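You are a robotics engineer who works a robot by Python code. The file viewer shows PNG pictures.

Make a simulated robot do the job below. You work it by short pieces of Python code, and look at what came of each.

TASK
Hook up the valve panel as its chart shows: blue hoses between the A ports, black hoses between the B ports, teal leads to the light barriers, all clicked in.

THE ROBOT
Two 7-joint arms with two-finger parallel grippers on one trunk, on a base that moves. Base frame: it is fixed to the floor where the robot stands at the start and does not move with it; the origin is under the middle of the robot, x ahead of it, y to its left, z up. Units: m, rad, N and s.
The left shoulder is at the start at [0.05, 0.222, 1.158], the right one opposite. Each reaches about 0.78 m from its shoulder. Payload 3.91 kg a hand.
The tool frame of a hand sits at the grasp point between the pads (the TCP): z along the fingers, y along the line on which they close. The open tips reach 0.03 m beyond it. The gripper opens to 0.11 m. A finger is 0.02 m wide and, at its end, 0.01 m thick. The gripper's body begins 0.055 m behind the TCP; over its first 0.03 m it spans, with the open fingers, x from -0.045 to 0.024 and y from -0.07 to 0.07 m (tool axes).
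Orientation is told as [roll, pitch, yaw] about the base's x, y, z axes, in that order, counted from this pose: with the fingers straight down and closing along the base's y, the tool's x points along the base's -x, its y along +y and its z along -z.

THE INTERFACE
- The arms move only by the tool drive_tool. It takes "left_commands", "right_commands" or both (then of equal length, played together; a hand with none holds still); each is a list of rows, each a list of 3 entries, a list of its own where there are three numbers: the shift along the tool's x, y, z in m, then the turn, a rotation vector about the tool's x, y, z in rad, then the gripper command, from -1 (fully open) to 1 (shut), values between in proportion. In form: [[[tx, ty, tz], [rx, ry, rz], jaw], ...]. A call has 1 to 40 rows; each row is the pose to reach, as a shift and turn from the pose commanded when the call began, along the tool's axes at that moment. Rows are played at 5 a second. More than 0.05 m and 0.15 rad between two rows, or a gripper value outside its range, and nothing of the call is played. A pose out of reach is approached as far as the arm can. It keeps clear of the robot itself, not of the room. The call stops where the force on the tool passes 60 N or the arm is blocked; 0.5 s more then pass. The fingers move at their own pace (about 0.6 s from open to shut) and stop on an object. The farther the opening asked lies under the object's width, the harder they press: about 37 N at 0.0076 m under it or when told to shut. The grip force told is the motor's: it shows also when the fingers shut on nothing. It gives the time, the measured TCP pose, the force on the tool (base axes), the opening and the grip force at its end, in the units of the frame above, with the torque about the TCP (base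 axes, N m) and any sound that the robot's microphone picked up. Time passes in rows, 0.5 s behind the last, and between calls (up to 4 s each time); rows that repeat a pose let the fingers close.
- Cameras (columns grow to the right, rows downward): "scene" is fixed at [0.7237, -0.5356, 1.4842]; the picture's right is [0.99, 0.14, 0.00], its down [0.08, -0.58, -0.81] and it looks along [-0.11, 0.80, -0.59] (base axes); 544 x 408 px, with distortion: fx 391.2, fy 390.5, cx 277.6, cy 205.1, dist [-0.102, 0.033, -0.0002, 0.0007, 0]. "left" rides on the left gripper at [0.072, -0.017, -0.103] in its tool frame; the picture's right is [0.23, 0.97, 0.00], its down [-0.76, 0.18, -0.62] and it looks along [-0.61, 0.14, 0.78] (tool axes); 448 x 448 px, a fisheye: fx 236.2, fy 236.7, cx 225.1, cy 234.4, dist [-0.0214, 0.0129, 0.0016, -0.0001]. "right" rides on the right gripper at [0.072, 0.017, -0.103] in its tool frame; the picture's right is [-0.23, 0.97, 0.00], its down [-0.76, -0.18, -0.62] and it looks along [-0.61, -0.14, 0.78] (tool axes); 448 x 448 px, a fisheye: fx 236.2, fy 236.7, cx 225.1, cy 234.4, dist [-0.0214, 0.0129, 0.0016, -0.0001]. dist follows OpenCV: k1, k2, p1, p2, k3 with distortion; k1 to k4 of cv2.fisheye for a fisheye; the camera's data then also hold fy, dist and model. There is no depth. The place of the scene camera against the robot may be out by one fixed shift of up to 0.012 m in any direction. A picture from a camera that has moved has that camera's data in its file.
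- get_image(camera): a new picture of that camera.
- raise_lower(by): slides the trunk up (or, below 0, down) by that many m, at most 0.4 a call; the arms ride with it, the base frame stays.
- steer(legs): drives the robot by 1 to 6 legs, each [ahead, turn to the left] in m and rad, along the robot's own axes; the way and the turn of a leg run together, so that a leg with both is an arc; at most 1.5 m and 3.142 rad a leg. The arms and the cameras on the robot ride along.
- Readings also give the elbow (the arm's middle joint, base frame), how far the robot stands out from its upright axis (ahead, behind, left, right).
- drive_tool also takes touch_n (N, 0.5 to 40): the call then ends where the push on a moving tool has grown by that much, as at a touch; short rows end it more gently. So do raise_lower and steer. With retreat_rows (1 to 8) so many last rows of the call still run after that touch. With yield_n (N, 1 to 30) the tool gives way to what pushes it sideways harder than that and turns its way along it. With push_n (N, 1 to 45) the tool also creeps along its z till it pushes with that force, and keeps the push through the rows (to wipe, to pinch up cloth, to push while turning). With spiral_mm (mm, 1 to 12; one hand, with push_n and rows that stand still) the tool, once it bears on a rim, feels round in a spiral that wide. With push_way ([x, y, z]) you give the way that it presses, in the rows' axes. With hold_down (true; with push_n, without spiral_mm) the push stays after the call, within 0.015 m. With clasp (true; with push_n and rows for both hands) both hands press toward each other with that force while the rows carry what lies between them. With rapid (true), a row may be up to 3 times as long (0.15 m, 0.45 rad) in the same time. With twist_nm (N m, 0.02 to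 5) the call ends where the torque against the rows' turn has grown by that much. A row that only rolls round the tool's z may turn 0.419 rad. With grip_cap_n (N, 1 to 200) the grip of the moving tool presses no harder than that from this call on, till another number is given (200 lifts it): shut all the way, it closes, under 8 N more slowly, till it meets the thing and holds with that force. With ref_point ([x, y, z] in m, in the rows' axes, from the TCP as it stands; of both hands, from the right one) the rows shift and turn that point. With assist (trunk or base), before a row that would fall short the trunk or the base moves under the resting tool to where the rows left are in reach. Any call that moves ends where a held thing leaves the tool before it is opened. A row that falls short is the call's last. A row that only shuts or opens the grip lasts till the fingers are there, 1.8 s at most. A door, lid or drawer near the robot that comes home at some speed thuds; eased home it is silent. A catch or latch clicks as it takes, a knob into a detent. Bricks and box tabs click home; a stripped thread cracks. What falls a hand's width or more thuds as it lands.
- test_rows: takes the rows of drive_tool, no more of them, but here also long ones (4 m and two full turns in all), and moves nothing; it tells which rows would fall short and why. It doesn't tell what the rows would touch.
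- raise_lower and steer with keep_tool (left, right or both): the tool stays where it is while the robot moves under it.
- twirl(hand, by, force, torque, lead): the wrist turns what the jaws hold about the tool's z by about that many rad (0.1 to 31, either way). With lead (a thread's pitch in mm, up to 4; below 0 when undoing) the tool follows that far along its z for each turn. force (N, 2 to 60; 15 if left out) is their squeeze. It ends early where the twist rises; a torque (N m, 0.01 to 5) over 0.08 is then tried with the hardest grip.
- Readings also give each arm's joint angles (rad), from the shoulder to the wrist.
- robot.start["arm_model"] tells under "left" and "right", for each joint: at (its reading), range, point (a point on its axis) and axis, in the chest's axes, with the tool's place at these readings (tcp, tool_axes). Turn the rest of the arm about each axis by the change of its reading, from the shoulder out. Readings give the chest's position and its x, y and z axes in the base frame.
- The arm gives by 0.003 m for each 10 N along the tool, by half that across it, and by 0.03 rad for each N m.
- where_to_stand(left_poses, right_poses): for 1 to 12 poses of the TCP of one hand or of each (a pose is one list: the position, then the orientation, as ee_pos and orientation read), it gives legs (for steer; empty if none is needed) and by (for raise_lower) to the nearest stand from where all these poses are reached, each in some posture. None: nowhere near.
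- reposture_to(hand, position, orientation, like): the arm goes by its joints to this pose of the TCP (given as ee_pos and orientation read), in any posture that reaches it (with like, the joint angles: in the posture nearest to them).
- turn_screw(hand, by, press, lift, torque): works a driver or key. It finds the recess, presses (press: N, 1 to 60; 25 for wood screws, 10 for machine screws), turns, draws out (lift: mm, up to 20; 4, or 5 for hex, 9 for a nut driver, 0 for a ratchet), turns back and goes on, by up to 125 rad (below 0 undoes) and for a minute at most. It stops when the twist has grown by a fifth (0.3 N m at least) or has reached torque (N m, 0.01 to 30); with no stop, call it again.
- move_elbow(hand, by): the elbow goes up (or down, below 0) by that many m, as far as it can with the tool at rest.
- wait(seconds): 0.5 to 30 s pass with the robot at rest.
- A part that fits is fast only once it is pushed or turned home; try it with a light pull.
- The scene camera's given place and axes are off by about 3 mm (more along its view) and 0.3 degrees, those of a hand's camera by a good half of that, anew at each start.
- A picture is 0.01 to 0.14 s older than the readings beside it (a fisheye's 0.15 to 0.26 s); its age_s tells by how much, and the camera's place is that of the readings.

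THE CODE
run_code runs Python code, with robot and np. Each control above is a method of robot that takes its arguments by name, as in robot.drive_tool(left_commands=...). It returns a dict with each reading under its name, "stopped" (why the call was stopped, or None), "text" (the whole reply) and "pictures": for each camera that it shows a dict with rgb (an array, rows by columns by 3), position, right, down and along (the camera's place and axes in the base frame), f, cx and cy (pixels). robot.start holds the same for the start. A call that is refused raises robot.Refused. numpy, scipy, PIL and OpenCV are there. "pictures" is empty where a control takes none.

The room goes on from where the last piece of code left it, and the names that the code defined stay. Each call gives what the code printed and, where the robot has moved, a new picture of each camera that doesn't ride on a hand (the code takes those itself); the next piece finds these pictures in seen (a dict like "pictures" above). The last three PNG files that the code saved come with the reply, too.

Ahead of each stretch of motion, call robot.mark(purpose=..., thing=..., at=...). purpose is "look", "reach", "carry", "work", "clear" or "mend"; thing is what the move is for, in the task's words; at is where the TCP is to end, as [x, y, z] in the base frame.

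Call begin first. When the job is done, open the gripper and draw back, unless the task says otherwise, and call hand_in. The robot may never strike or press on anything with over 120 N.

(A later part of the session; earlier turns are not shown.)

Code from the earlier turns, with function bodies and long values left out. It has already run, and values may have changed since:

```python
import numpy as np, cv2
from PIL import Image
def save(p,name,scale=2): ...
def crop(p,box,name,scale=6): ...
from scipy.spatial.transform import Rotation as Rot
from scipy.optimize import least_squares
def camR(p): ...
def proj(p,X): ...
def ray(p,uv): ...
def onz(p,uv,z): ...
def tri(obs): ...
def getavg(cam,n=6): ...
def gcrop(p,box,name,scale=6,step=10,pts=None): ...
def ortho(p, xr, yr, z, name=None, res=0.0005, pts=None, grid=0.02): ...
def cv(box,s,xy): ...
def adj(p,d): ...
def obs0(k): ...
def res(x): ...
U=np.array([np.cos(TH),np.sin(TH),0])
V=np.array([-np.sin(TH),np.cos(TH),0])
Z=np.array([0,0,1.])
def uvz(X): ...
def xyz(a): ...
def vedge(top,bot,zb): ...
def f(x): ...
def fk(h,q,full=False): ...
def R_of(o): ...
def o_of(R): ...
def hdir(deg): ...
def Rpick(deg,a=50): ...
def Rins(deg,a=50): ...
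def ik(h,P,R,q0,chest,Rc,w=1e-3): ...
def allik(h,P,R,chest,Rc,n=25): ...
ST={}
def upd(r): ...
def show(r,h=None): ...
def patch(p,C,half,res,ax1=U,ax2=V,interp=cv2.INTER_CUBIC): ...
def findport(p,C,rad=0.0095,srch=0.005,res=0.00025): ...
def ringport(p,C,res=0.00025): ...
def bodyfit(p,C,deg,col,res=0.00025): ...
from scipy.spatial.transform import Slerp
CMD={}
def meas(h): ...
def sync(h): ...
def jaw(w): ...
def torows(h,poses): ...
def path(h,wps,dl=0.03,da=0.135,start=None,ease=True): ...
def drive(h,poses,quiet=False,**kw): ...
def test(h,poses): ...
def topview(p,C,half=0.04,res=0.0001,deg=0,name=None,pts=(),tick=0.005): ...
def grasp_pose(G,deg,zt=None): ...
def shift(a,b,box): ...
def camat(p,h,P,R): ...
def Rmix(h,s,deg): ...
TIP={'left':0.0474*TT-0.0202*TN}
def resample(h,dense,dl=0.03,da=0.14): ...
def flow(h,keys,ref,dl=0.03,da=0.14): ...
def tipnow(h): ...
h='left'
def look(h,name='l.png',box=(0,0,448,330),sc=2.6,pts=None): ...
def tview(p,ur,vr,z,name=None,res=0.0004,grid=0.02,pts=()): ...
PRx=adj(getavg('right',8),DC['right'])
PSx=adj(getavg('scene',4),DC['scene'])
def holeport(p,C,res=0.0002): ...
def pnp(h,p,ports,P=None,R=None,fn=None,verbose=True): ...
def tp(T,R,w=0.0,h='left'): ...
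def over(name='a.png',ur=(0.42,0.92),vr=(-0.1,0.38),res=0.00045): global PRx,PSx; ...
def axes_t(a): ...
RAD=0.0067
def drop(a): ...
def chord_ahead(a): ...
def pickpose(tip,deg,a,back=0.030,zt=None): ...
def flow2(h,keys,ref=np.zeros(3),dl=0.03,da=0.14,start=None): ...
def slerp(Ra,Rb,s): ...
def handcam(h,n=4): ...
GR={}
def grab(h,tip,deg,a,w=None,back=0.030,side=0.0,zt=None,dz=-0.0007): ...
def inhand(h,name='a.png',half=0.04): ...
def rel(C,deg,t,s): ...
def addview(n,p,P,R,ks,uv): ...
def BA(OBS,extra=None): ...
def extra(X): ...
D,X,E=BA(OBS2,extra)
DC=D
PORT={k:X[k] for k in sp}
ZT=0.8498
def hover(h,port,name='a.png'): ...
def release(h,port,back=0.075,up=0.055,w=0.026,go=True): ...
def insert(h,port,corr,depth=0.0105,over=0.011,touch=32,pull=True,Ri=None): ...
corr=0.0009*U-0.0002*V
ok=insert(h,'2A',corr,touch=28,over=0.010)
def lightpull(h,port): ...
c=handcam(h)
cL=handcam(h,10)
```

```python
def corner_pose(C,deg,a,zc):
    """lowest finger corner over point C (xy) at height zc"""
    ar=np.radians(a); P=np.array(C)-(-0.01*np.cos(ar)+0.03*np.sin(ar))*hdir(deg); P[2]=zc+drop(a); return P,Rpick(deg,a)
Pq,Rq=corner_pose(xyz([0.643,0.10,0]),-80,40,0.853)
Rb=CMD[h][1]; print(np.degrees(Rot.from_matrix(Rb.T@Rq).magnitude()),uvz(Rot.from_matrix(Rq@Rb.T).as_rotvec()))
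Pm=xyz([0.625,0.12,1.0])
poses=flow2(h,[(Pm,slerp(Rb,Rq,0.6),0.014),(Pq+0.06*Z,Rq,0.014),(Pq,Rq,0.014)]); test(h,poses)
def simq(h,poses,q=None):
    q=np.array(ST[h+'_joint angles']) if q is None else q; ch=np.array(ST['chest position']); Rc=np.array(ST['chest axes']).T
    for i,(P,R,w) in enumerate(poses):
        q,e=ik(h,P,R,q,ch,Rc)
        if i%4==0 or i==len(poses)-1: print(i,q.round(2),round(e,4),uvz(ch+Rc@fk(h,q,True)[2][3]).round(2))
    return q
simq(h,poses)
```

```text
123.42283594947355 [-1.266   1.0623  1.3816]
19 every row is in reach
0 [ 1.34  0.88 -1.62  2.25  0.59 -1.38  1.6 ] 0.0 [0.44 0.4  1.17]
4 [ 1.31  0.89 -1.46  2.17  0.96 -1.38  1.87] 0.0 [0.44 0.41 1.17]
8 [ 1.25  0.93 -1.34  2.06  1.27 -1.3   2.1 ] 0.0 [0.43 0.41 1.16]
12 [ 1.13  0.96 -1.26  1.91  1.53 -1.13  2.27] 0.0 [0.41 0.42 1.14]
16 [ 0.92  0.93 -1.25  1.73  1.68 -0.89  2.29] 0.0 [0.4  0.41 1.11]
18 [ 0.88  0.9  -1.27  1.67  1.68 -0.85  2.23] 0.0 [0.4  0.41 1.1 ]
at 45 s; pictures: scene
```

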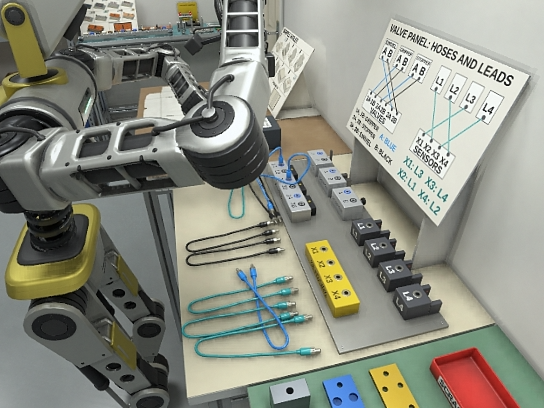

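```python
robot.mark(purpose='mend',thing='black hose wedged at the panel edge',at=list(Pq))
r=drive(h,flow2(h,[(Pm,slerp(Rb,Rq,0.6),0.016),(Pq+0.05*Z,Rq,0.016)]))
c=handcam(h,6); gcrop(c,(0,0,448,330),'l.png',2.6,20)
tview(c,(0.56,0.72),(-0.04,0.16),0.858,'a.png',res=0.0002,grid=0.01)
```

```text
t 48.4 stopped None
left uvz [0.6398 0.1112 0.9321] F [ 0.2  0.  -0.3] T [-0.01  0.02  0.02] w 0.0162 gf 0.2 q [ 0.96  0.95 -1.23  1.76  1.69 -0.93  2.32] elb [0.4  0.42 1.12]
  err mm [-1.1 -0.2 -0.3] rot [ 0.004  0.004 -0.003] rows 17
  >> ["left joints allow a turn about the tool's z of: [5.236, -0.698]"]
at 48 s; pictures: scene, l.png, a.png
```

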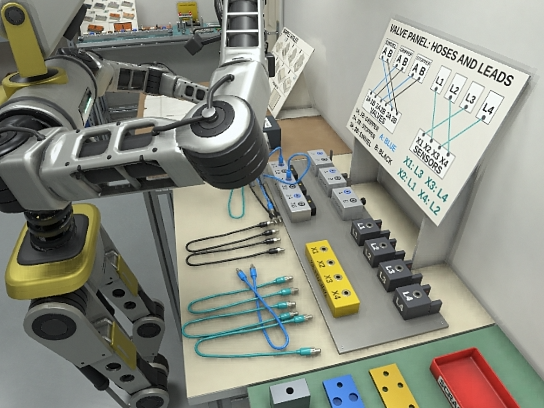

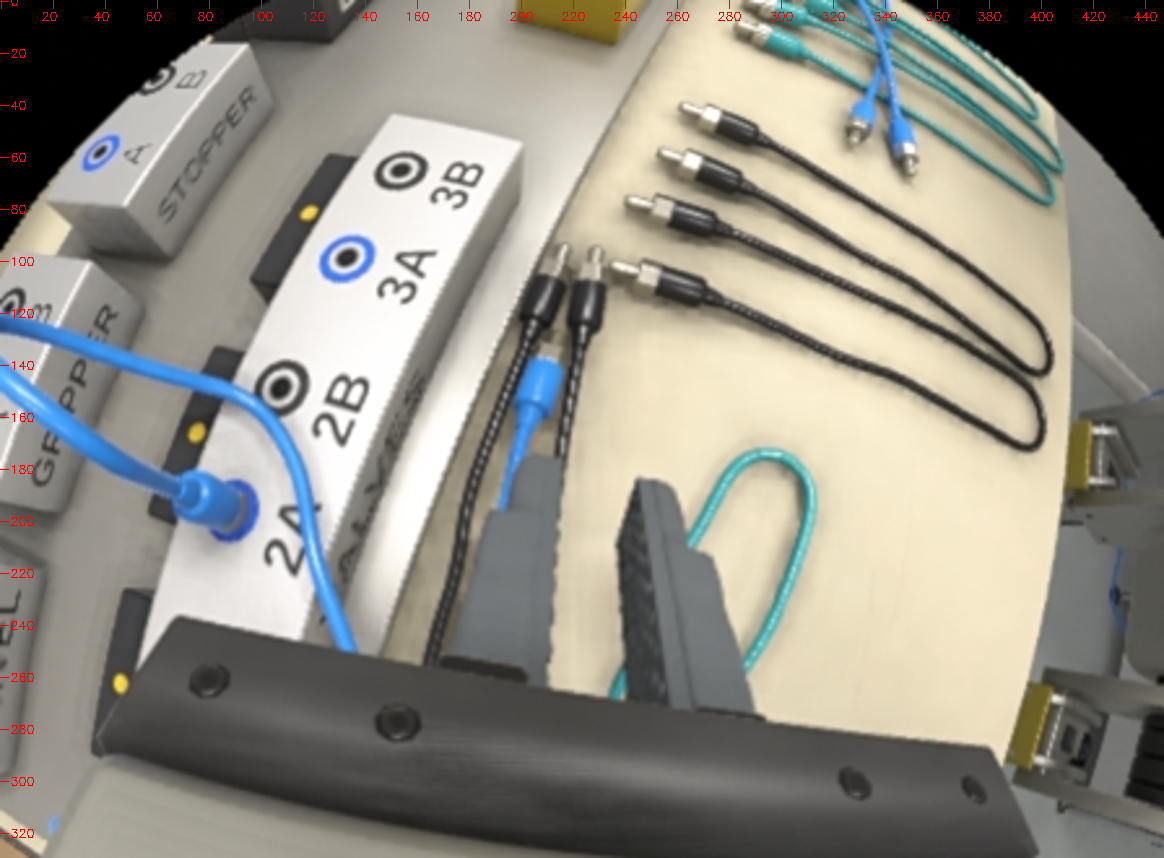

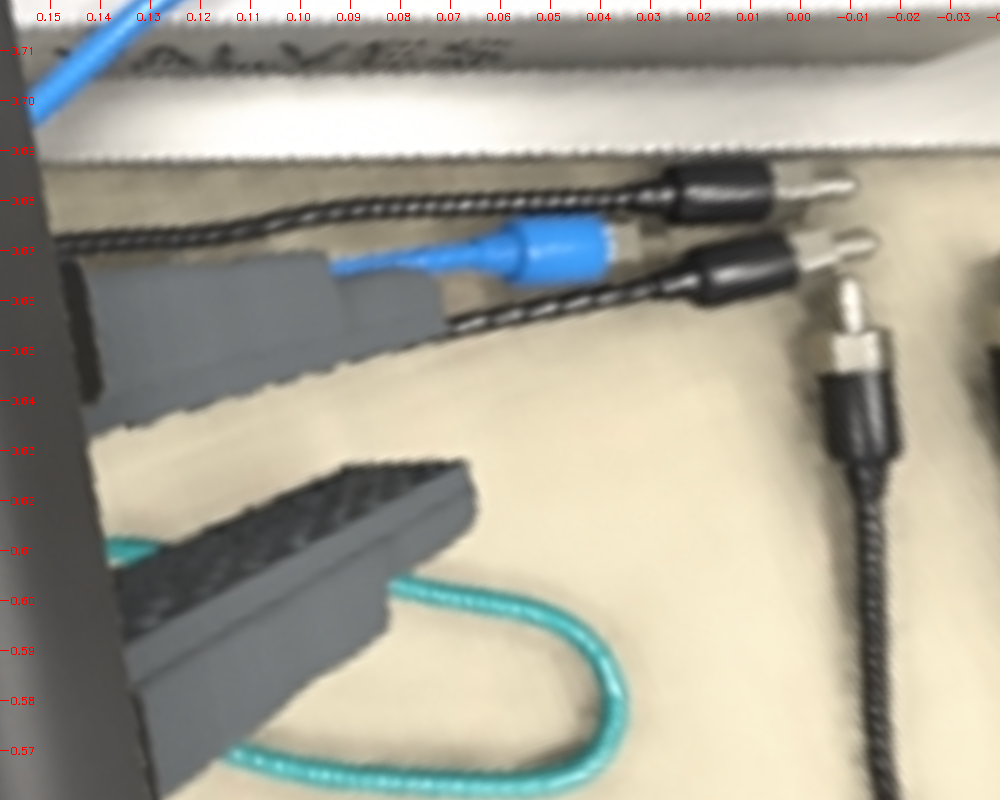

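```python
d,c2,uv=pnp(h,c,['3B','3A','SA'],c['P'],c['R']) 
print(uvz(c['P']-CMD[h][0])*1000)
tview(c2,(0.56,0.72),(-0.08,0.16),0.8565,'a.png',res=0.0002,grid=0.01,pts=[X['K2a'],X['K2b'],X['K3a']])
```

```text
pnp mm [-1.23  0.93 -0.52] mrad [  0.4  -1.  -13.3] res px [0.39 0.18 1.13]
[-0.4333  0.1882 -0.0092]
at 48 s; pictures: a.png
```

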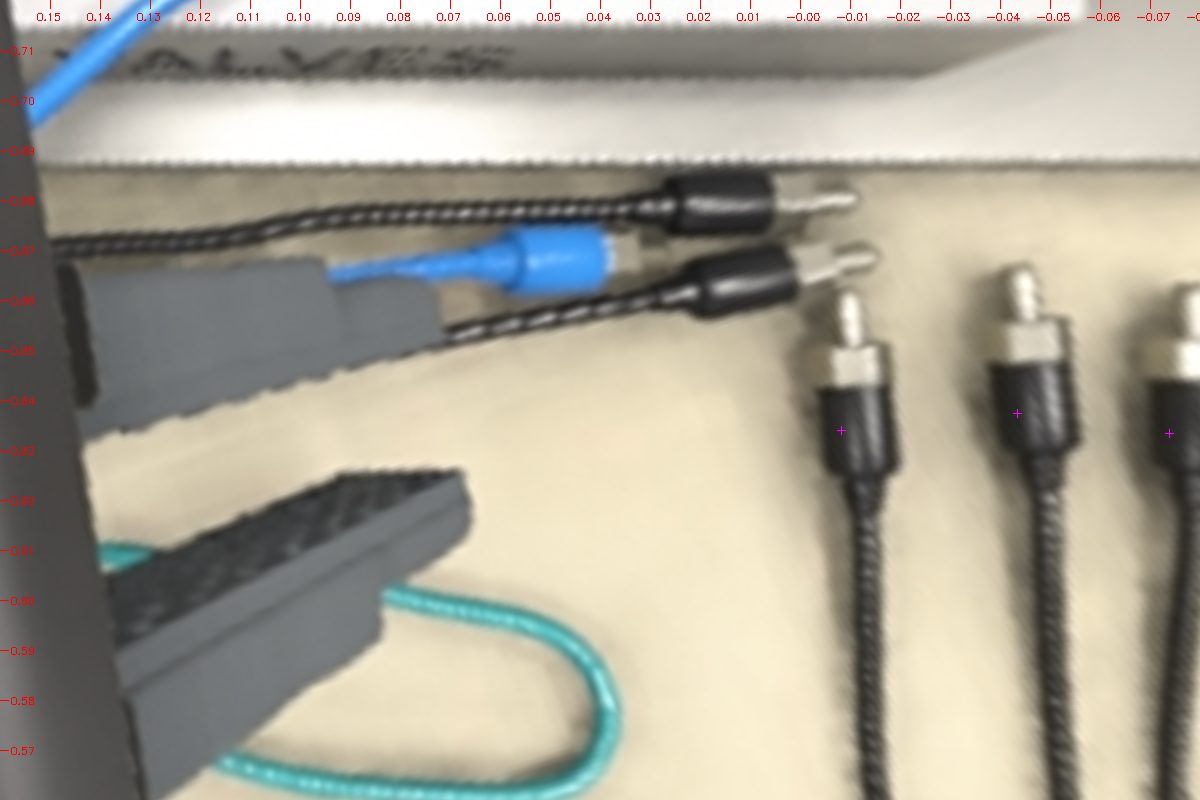

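```python
cb=handcam(h,6); print(shift(c,cb,(140,30,400,160)))
print({k:ST[k] for k in ('robot x, y, heading','chest position','chest axes')})
for k in ['3B','3A','2B','SA']: print(k,(uvz(ringport(cb,PORT[k])-PORT[k])*1000).round(1),(uvz(holeport(cb,PORT[k])-PORT[k])*1000).round(1))
ims=[topview(cb,PORT[k],0.02,res=0.00015) for k in ['3B','3A','2B','SA']]; Image.fromarray(np.hstack(ims)).save('a.png')
over('b.png',(0.56,0.72),(-0.14,0.16),0.00025)
tview(PRx,(0.56,0.72),(-0.14,0.10),0.8565,'b.png',res=0.0002,grid=0.01,pts=[X['K2a'],X['K2b'],X['K3a'],X['K3b']])
for k in ['3B','SA','SB','X1','X2']: print(k,(uvz((ringport if k[0]!='X' else holeport)(PRx,PORT[k])-PORT[k])*1000).round(1))
```

```text
[-0.0025 -0.0014]
{'robot x, y, heading': [0.1953, 0.0391, 0.39], 'chest position': [0.1962, 0.0385, 1.2197], 'chest axes': [[0.9252, 0.3794, -0.0001], [-0.3794, 0.9252, 0.0], [0.0001, 0.0, 1.0]]}
3B [ 3.2 -0.3  0. ] [ 3.3 -0.5  0. ]
3A [2.2 0.1 0. ] [ 2.2 -0.1  0. ]
2B [1.9 2.9 0. ] [0.9 0.1 0. ]
SA [1.6 3.3 0. ] [1.9 3.1 0. ]
3B [-1.1 -0.5  0. ]
SA [-1.5 -0.7  0. ]
SB [-0.9 -0.9  0. ]
X1 [-1.5 -1.   0. ]
X2 [-1.7 -1.   0. ]
at 48 s; pictures: a.png, b.png
```

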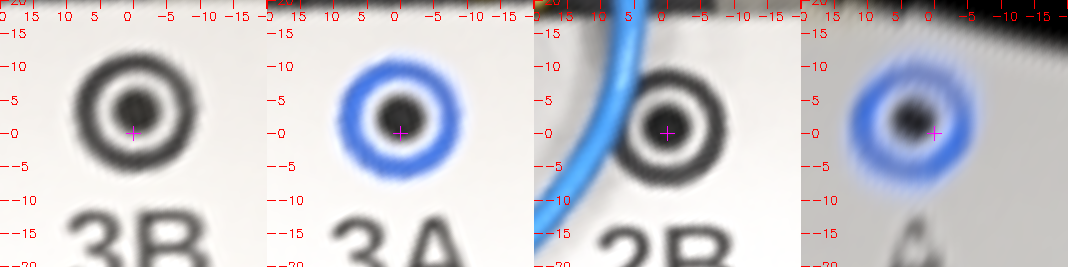

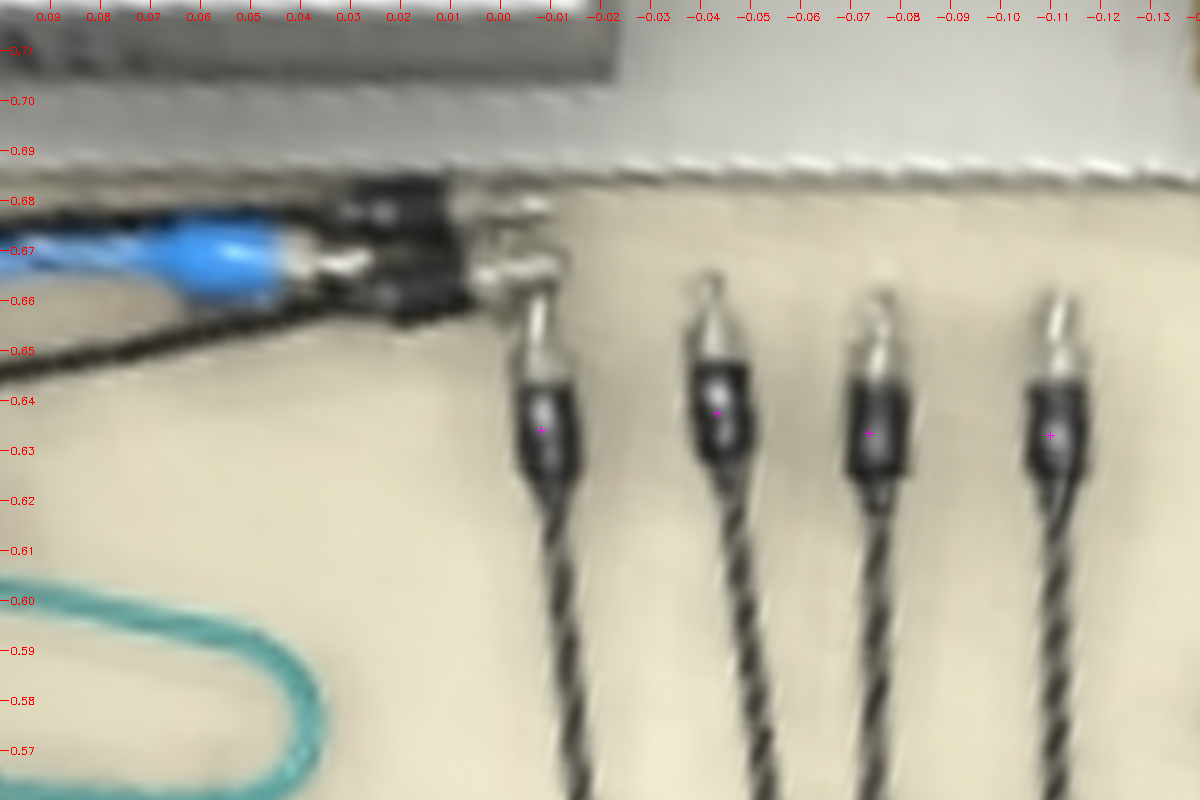

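```python
ks=['3B','3A','2B','SA']; uv=[proj(cb,holeport(cb,PORT[k]+0.002*U))[0] for k in ks]; Xs=[PORT[k] for k in ks]; sg=[.25]*4
for k in ['K2a','K2b','K3a','K3b']:
    uv.append(proj(cb,bodyfit(cb,X[k]+0.003*U-0.003*V,0,'K'))[0]); Xs.append(X[k]); sg.append(0.7)
uv=np.array(uv); Xs=np.array(Xs); sg=np.array(sg)[:,None]
P,R=cb['P'],cb['R']
cam=lambda d: adj(camat(cb,h,P+d[:3],Rot.from_rotvec(d[3:]).as_matrix()@R),DC[h])
s=least_squares(lambda d:np.r_[((proj(cam(d),Xs)-uv)/sg).ravel(),d[:3]/0.004,d[3:]/0.02],np.zeros(6),x_scale=0.001)
print('uvz',uvz(s.x[:3])*1000,uvz(s.x[3:])*1000,'tool',R.T@s.x[:3]*1000,R.T@s.x[3:]*1000); print((proj(cam(s.x),Xs)-uv).round(2)); print(np.sqrt(np.diag(np.linalg.inv(s.jac.T@s.jac)))*1000)
q=np.array(ST['left_joint angles']); p_,R_,pts,axs=fk(h,q,True); Rc=np.array(ST['chest axes']).T; ch=np.array(ST['chest position'])
print('fk-meas',uvz(ch+Rc@p_-meas(h)[0])*1000,uvz(Rot.from_matrix(Rc@R_@meas(h)[1].T).as_rotvec())*1000); print(uvz(axs@Rc.T))
c2=cam(s.x); tview(c2,(0.56,0.72),(-0.08,0.16),0.8565,'a.png',res=0.0002,grid=0.01,pts=[X['K2a'],X['K2b'],X['K3a']])
```

```text
uvz [-0.3861  1.3278 -2.5805] [ -2.8296  -9.8267 -19.03  ] tool [-2.7093  0.1451  1.0997] [-5.1514  4.4369 20.5058]
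[[ 0.45  0.25]
 [ 0.17  0.04]
 [-0.42  0.04]
 [ 0.01 -0.06]
 [-0.13 -0.21]
 [-0.53 -0.54]
 [-0.41 -1.04]
 [-0.37 -0.66]]
[0.293  0.3643 0.8562 4.4318 3.4717 1.8572]
fk-meas [ 1.7588  0.0126 -0.266 ] [-1.3114 -0.3433  1.5153]
[[ 0.0052 -1.      0.    ]
 [ 0.5776  0.003   0.8163]
 [-0.4732 -0.8135  0.3379]
 [-0.3254 -0.195  -0.9252]
 [-0.7162  0.6897  0.1064]
 [-0.5751 -0.6697  0.4698]
 [-0.1082  0.6314  0.7678]]
at 48 s; pictures: a.png
```

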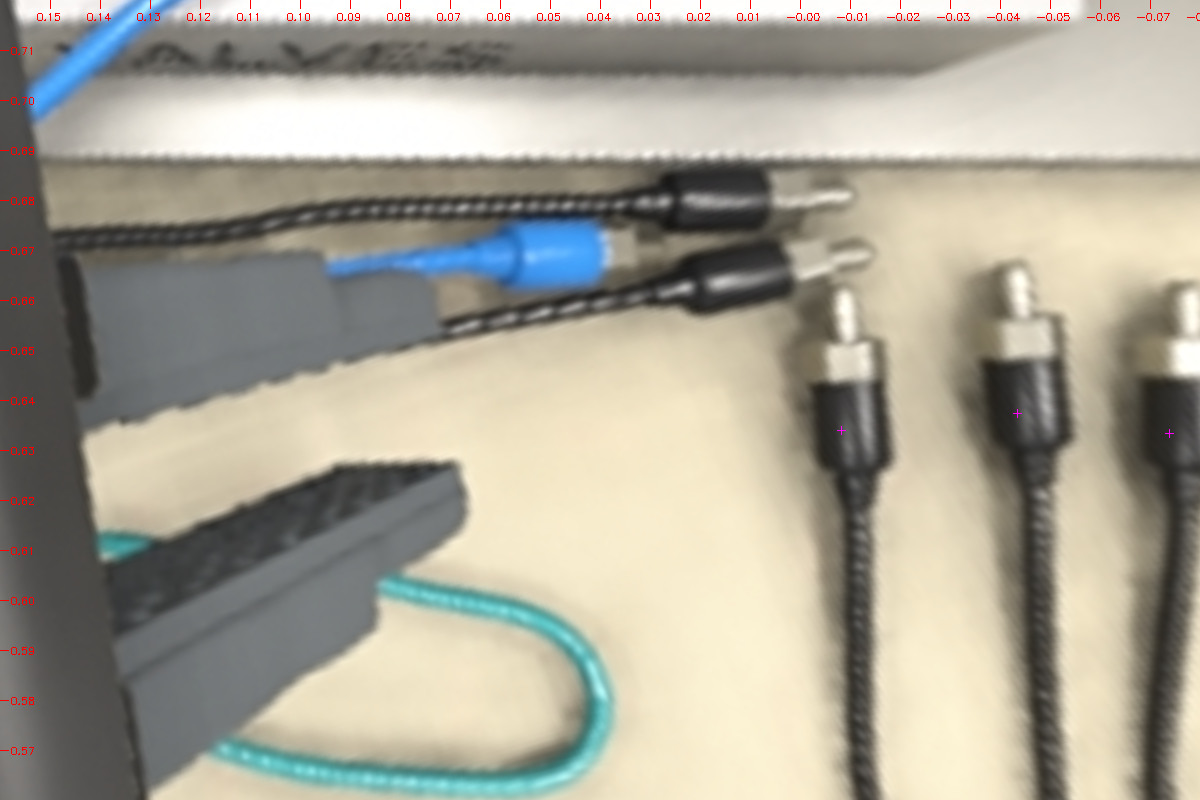

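```python
Pq,Rq=corner_pose(xyz([0.6455,0.10,0]),-80,40,0.8503)
r=drive(h,path(h,[(Pq+0.022*Z,Rq,0.014),(Pq+0.004*Z,Rq,0.014)],dl=0.012,ease=False)+[(Pq,Rq,0.014)],touch_n=4)
c=handcam(h,4); gcrop(c,(120,60,340,290),'l.png',4.5,20)
```

```text
t 51.3 stopped stopped in row 6 (left hand): the force on the tool changed by as much as was asked; the commanded pose now lies on the row's line, as far along as the tool got
left uvz [0.6438 0.1117 0.8835] F [-0.  -0.5  1.2] T [-0.   -0.01 -0.01] w 0.0143 gf 0.1 q [ 0.87  0.89 -1.25  1.65  1.67 -0.87  2.22] elb [0.4  0.4  1.09]
  err mm [0.3 0.2 3.8] rot [ 0.004 -0.    -0.005] rows 6
  >> ["left joints allow a turn about the tool's z of: [5.236, -0.698]", "stopped in row 6 (left hand): the force on the tool changed by as much as was asked; the commanded pose now lies on the row's line, as far along as the tool got"]
at 51 s; pictures: scene, l.png
```

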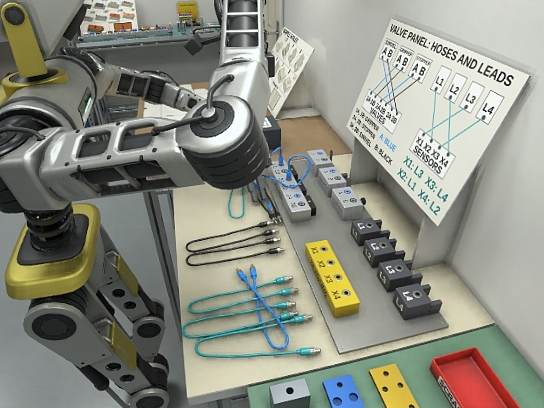

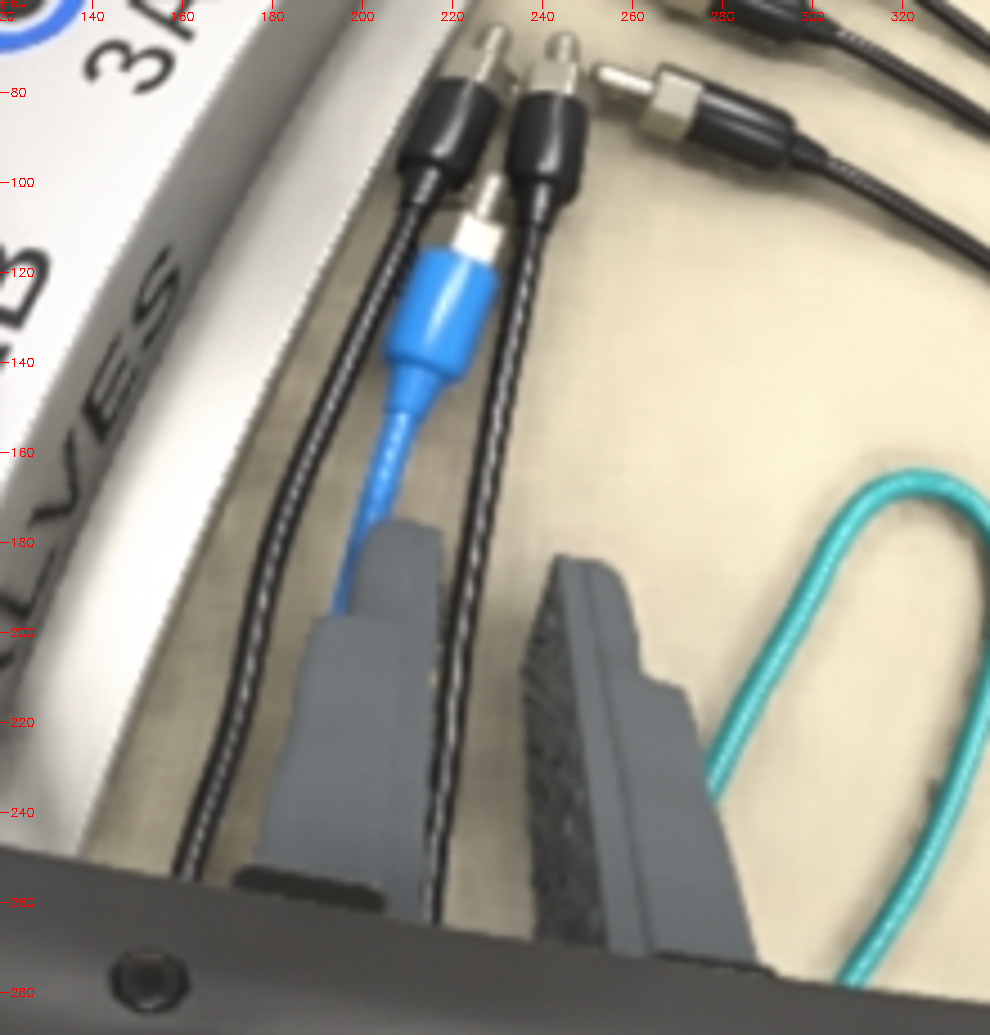

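```python
P=Pq.copy(); P[2]=meas(h)[0][2]; CMD[h]=(P,Rq)
r=drive(h,[(P,Rq,0.001)])
c=handcam(h,4); gcrop(c,(120,60,340,290),'l.png',4.5,20); print(uvz(c['P']-P))
```

```text
t 51.9 stopped None
left uvz [0.6439 0.1118 0.8834] F [-0.2  0.8  0.4] T [-0.03  0.02  0.02] w 0.0034 gf 37.2 q [ 0.87  0.89 -1.25  1.65  1.67 -0.87  2.22] elb [0.4  0.4  1.09]
  err mm [ 0.4  0.4 -0.1] rot [ 0.003  0.001 -0.004] rows 1
  >> ["left joints allow a turn about the tool's z of: [5.236, -0.698]"]
[-0.0002 -0.0001 -0.    ]
at 52 s; pictures: scene, l.png
```

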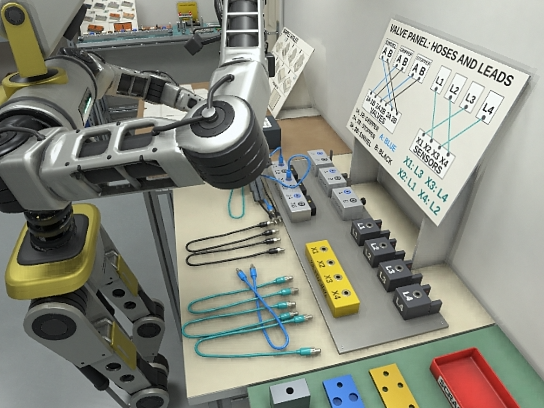

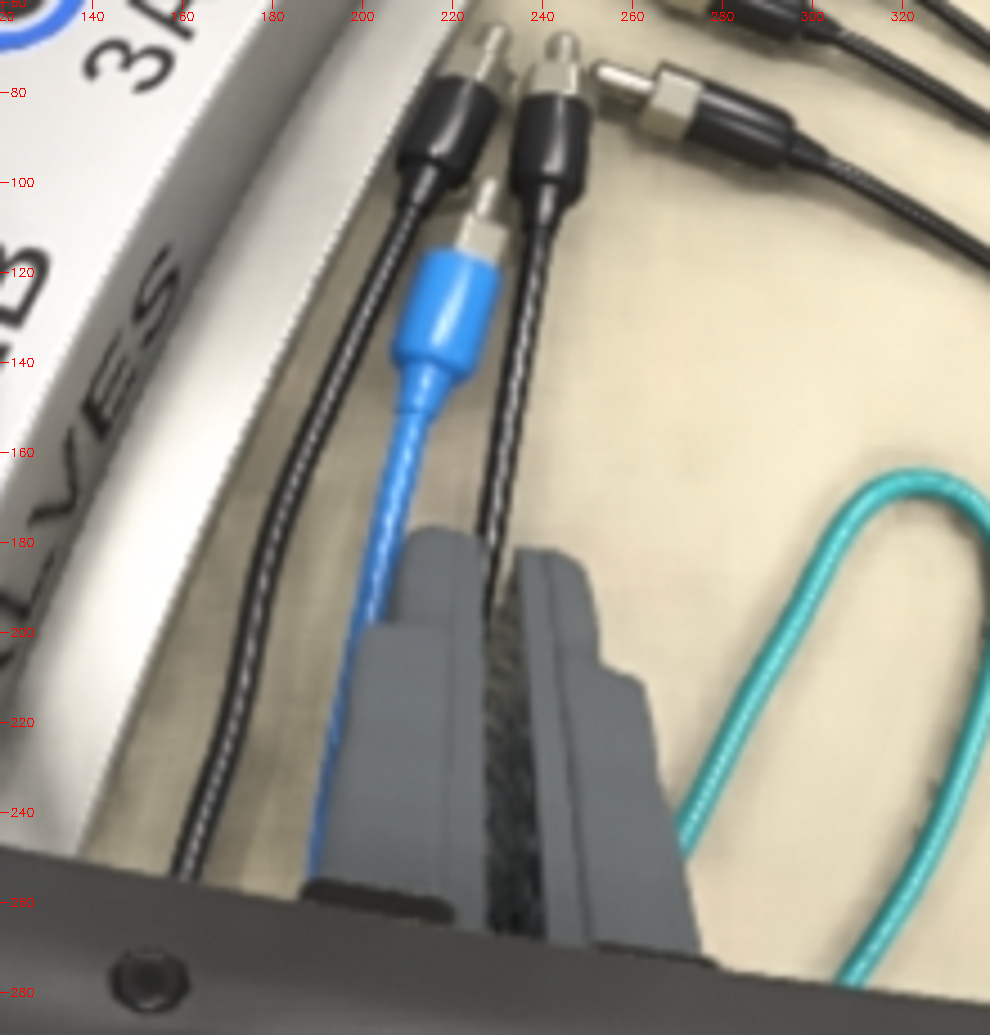

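```python
P0=CMD[h][0]; P1=P0+xyz([-0.011,0.010,0.005]); P2=P0+xyz([-0.024,0.022,0.007]); P3=P0+xyz([-0.034,0.026,0.003])
ps=path(h,[(P1,Rq,0.001),(P2,Rq,0.001),(P3,Rq,0.001)],dl=0.01)
r=drive(h,ps)
c=handcam(h,4); gcrop(c,(120,40,340,290),'l.png',4.2,20)
tview(c,(0.56,0.72),(-0.04,0.16),0.8565,'a.png',res=0.0002,grid=0.01)
```

```text
t 53.4 stopped None
left uvz [0.6094 0.1374 0.8853] F [ 0.6 -0.4 -0.5] T [-0.04 -0.02  0.01] w 0.0034 gf 37.2 q [ 0.81  1.03 -1.23  1.78  1.69 -0.83  2.21] elb [0.37 0.43 1.11]
  err mm [-0.1 -0.  -1.2] rot [ 0.004  0.001 -0.005] rows 6
  >> ["left joints allow a turn about the tool's z of: [5.061, -0.698]"]
at 53 s; pictures: scene, l.png, a.png
```

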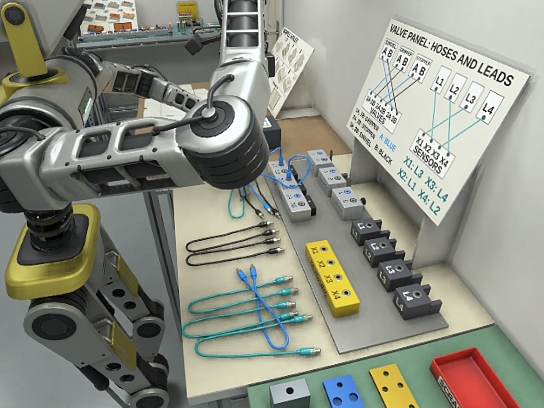

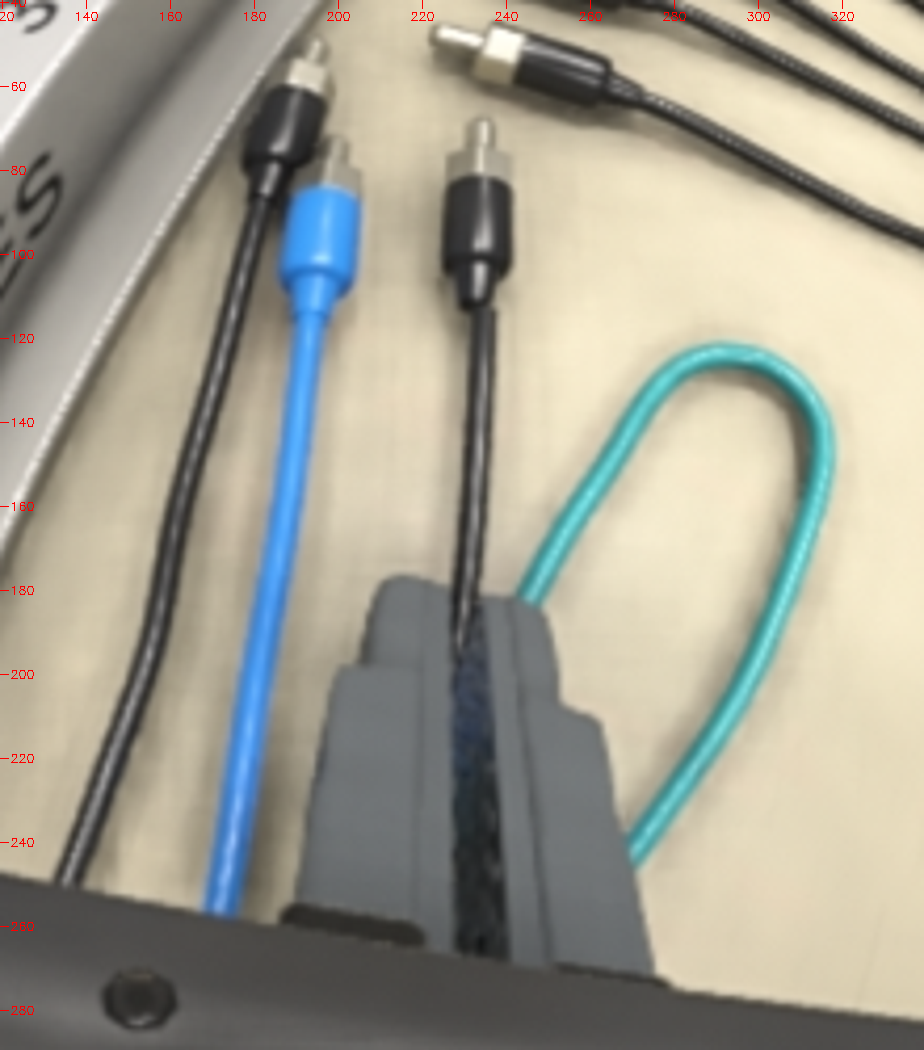

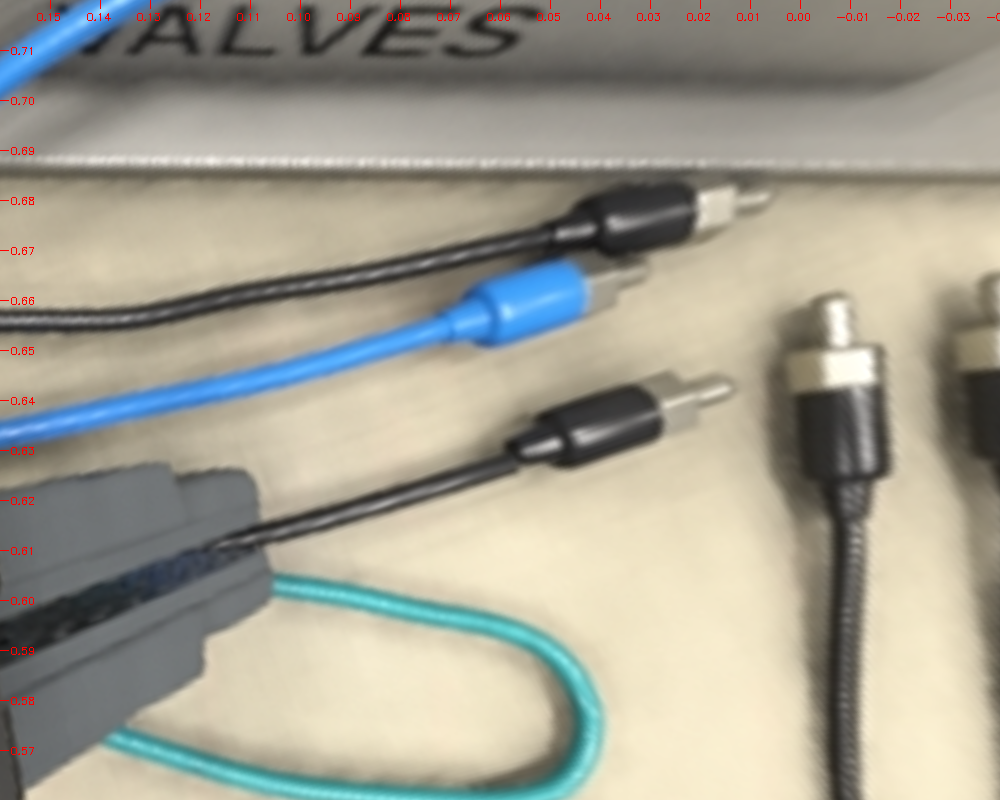

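```python
tip=xyz([0.643,0.013,0.8565]); Pg,Rg=pickpose(tip,-74,42,0.031)
robot.mark(purpose='reach',thing='black hose plug',at=list(Pg))
P0=CMD[h][0]
ps=[(P0,Rq,0.016)]+path(h,[(P0+0.014*Z+0.008*hdir(-74),slerp(Rq,Rg,0.3),0.021),(Pg+0.024*Z-0.02*hdir(-74),Rg,0.021),(Pg+0.02*Z,Rg,0.021)],dl=0.018,start=(P0,Rq,0.016))
r=drive(h,ps)
def preview(h,tip,deg,name='a.png',z=None):
    c=handcam(h,5); T=np.array(tip,float); T[2]=ZT+RAD if z is None else z
    t=hdir(deg); s=np.cross(Z,t); res=0.0001; im=patch(c,T-0.015*t,0.045,res,t,s).copy(); n=im.shape[0]//2; r0=n-150
    for k in range(-55,30,5):
        i=r0-k*10; cv2.line(im,(0,i),(8,i),(255,0,0),1); cv2.putText(im,str(k),(10,i+4),0,.4,(255,0,0),1)
    for k in range(-40,45,5): cv2.line(im,(n-k*10,0),(n-k*10,8),(255,0,0),1); cv2.putText(im,str(k),(n-k*10-8,20),0,.4,(255,0,0),1)
    for k in (0,105,370): cv2.drawMarker(im,(n,r0+k),(255,0,255),cv2.MARKER_CROSS,15,1)
    Image.fromarray(im).save(name); print('hand-cmd',(uvz(c['P']-CMD[h][0])*1000).round(1)); return c
c=preview(h,tip,-74)
```

```text
t 55.4 stopped None
left uvz [0.6317 0.056  0.8982] F [ 0.2 -0.3  0.2] T [-0.01  0.01  0.01] w 0.0206 gf 0.1 q [ 0.86  0.83 -1.26  1.8   1.41 -0.78  2.61] elb [0.41 0.39 1.09]
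  err mm [ 0.9  0.3 -0.6] rot [ 0.002 -0.004 -0.002] rows 8
  >> ["left joints allow a turn about the tool's z of: [5.585, -0.349]"]
hand-cmd [ 0.   0.2 -0.4]
at 55 s; pictures: scene, a.png
```

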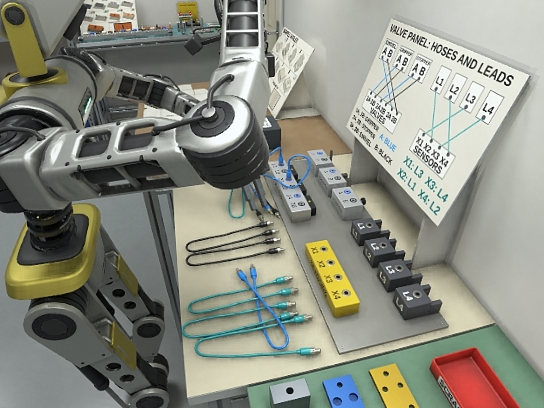

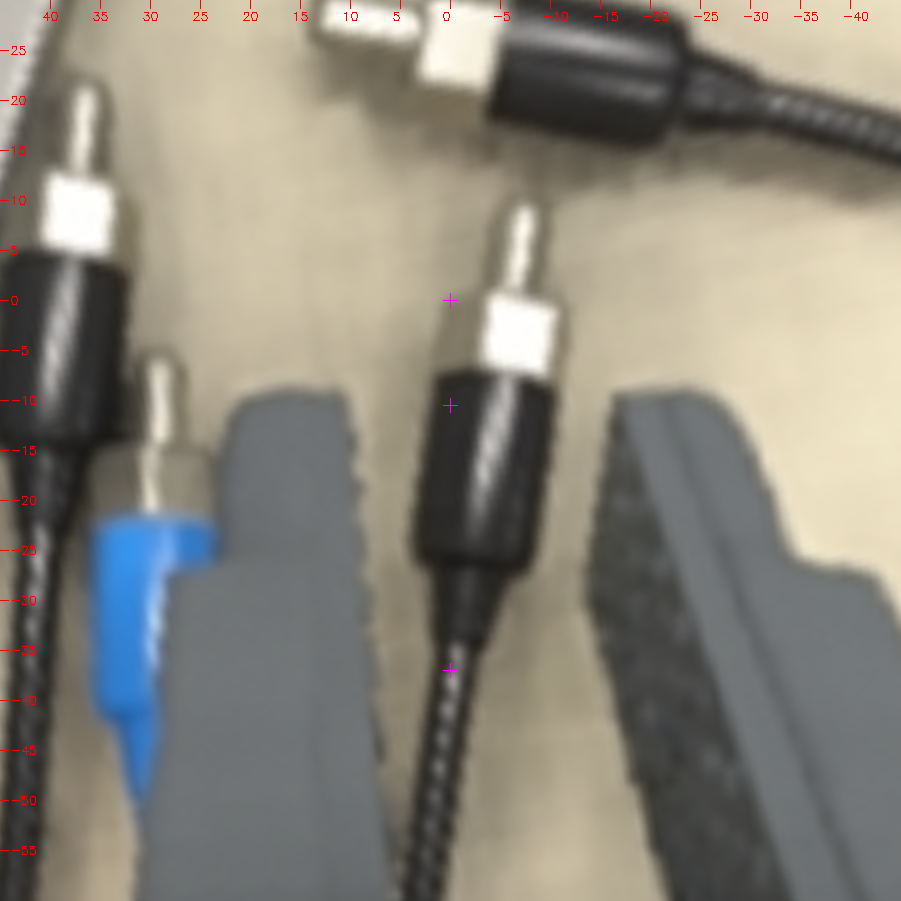

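```python
tip=rel(tip,-74,10,-7.3)
r=grab(h,tip,-82,42,w=0.022,back=0.031); p=inhand(h)
```

```text
t 56.6 stopped None
left uvz [0.6329 0.0461 0.8798] F [-1.2  1.6  4.7] T [-0.04  0.03 -0.02] w 0.0215 gf 0.0 q [ 0.87  0.76 -1.28  1.68  1.56 -0.82  2.35] elb [0.42 0.38 1.08]
  err mm [0.4 0.8 1.7] rot [ 0.    -0.002 -0.   ] rows 5
  >> ["left joints allow a turn about the tool's z of: [5.236, -0.524]"]
t 57.2 stopped None
left uvz [0.6329 0.0462 0.8797] F [-1.5  1.8  5. ] T [-0.03  0.03 -0.02] w 0.0123 gf 37.0 q [ 0.86  0.76 -1.28  1.67  1.56 -0.82  2.34] elb [0.42 0.38 1.08]
  err mm [0.3 0.9 1.6] rot [-0.006 -0.003 -0.   ] rows 1
  >> ["left joints allow a turn about the tool's z of: [5.236, -0.524]"]
at 57 s; pictures: scene, a.png
```

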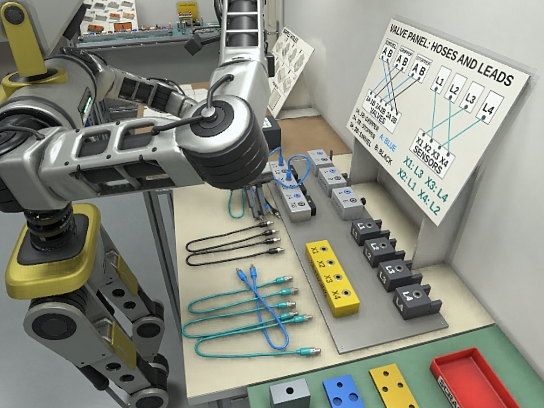

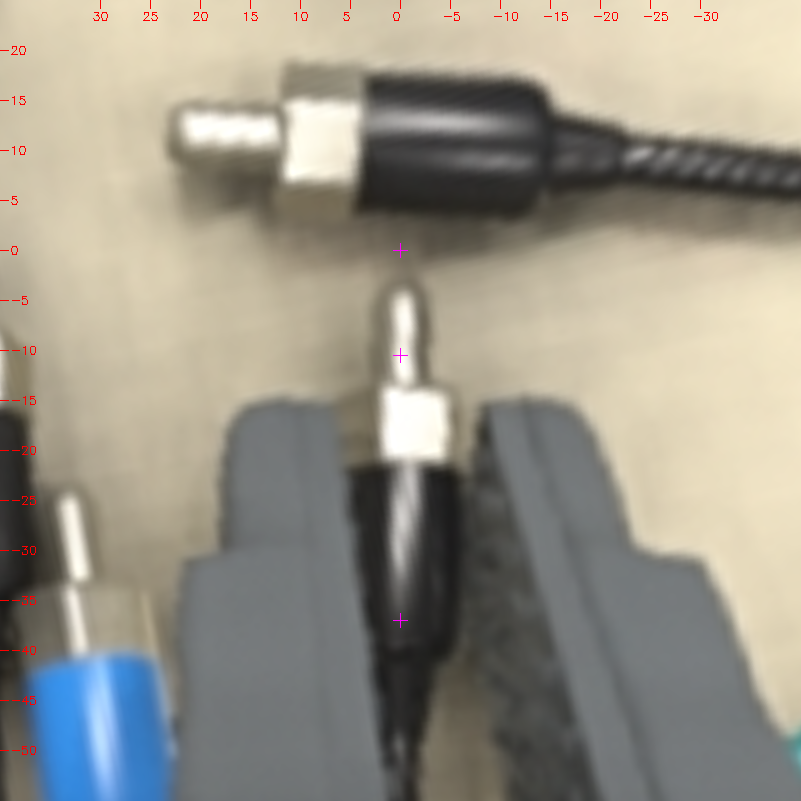

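```python
def resample(h,dense,dl=0.03,da=0.14):
    P=np.array([d[0] for d in dense]); Rs=Rot.from_matrix([d[1] for d in dense]); W=np.array([d[2] for d in dense])
    c=np.r_[0,np.cumsum(np.maximum(np.maximum(np.linalg.norm(np.diff(P,axis=0),axis=1)/dl,(Rs[:-1].inv()*Rs[1:]).magnitude()/da),1e-6))]
    L=c[-1]; n=max(1,int(np.ceil(L-0.4))); tt=np.r_[np.arange(1,n+1)/n*max(L-0.4,0.5*L),L-0.04,L]; tt=np.clip(tt,0,L); sl=Slerp(c,Rs)
    return [(np.array([np.interp(a,c,P[:,i]) for i in range(3)]),sl([a]).as_matrix()[0],float(np.interp(a,c,W))) for a in tt]
TIP[h]=TIP[h]-0.003*GR[h]['tt']
Ri=Rins(0,42); T0=tipnow(h); Rb=CMD[h][1]; Pp=PORT['1B']
keys=[(T0+0.035*Z+0.004*V,slerp(Rb,Ri,0.05),0),(xyz([0.63,0.06,0.955]),slerp(Rb,Ri,0.45),0),(xyz([0.675,0.145,0.975]),slerp(Rb,Ri,0.9),0),(Pp+0.045*Z-0.008*U,Ri,0),(Pp+0.013*Z,Ri,0)]
poses=flow2(h,keys,TIP[h]); test(h,poses)
robot.mark(purpose='carry',thing='black hose plug to port 1B',at=list(poses[-1][0]))
r=drive(h,poses)
c=hover(h,'1B'); over('b.png')
```

```text
20 every row is in reach
t 61.8 stopped None
left uvz [0.7153 0.1713 0.9465] F [-0.7 -1.1  1.2] T [0.03 0.04 0.01] w 0.0123 gf 37.8 q [ 1.27  0.9  -1.72  1.95  0.36 -1.04  1.48] elb [0.43 0.41 1.16]
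  err mm [-1.  -0.2 -0.7] rot [ 0.004 -0.002  0.001] rows 20
  >> ["left joints allow a turn about the tool's z of: [5.061, -2.967]"]
tip-port [-0.6086  0.2275 12.5915]
at 63 s; pictures: scene, l.png, a.png, b.png
```

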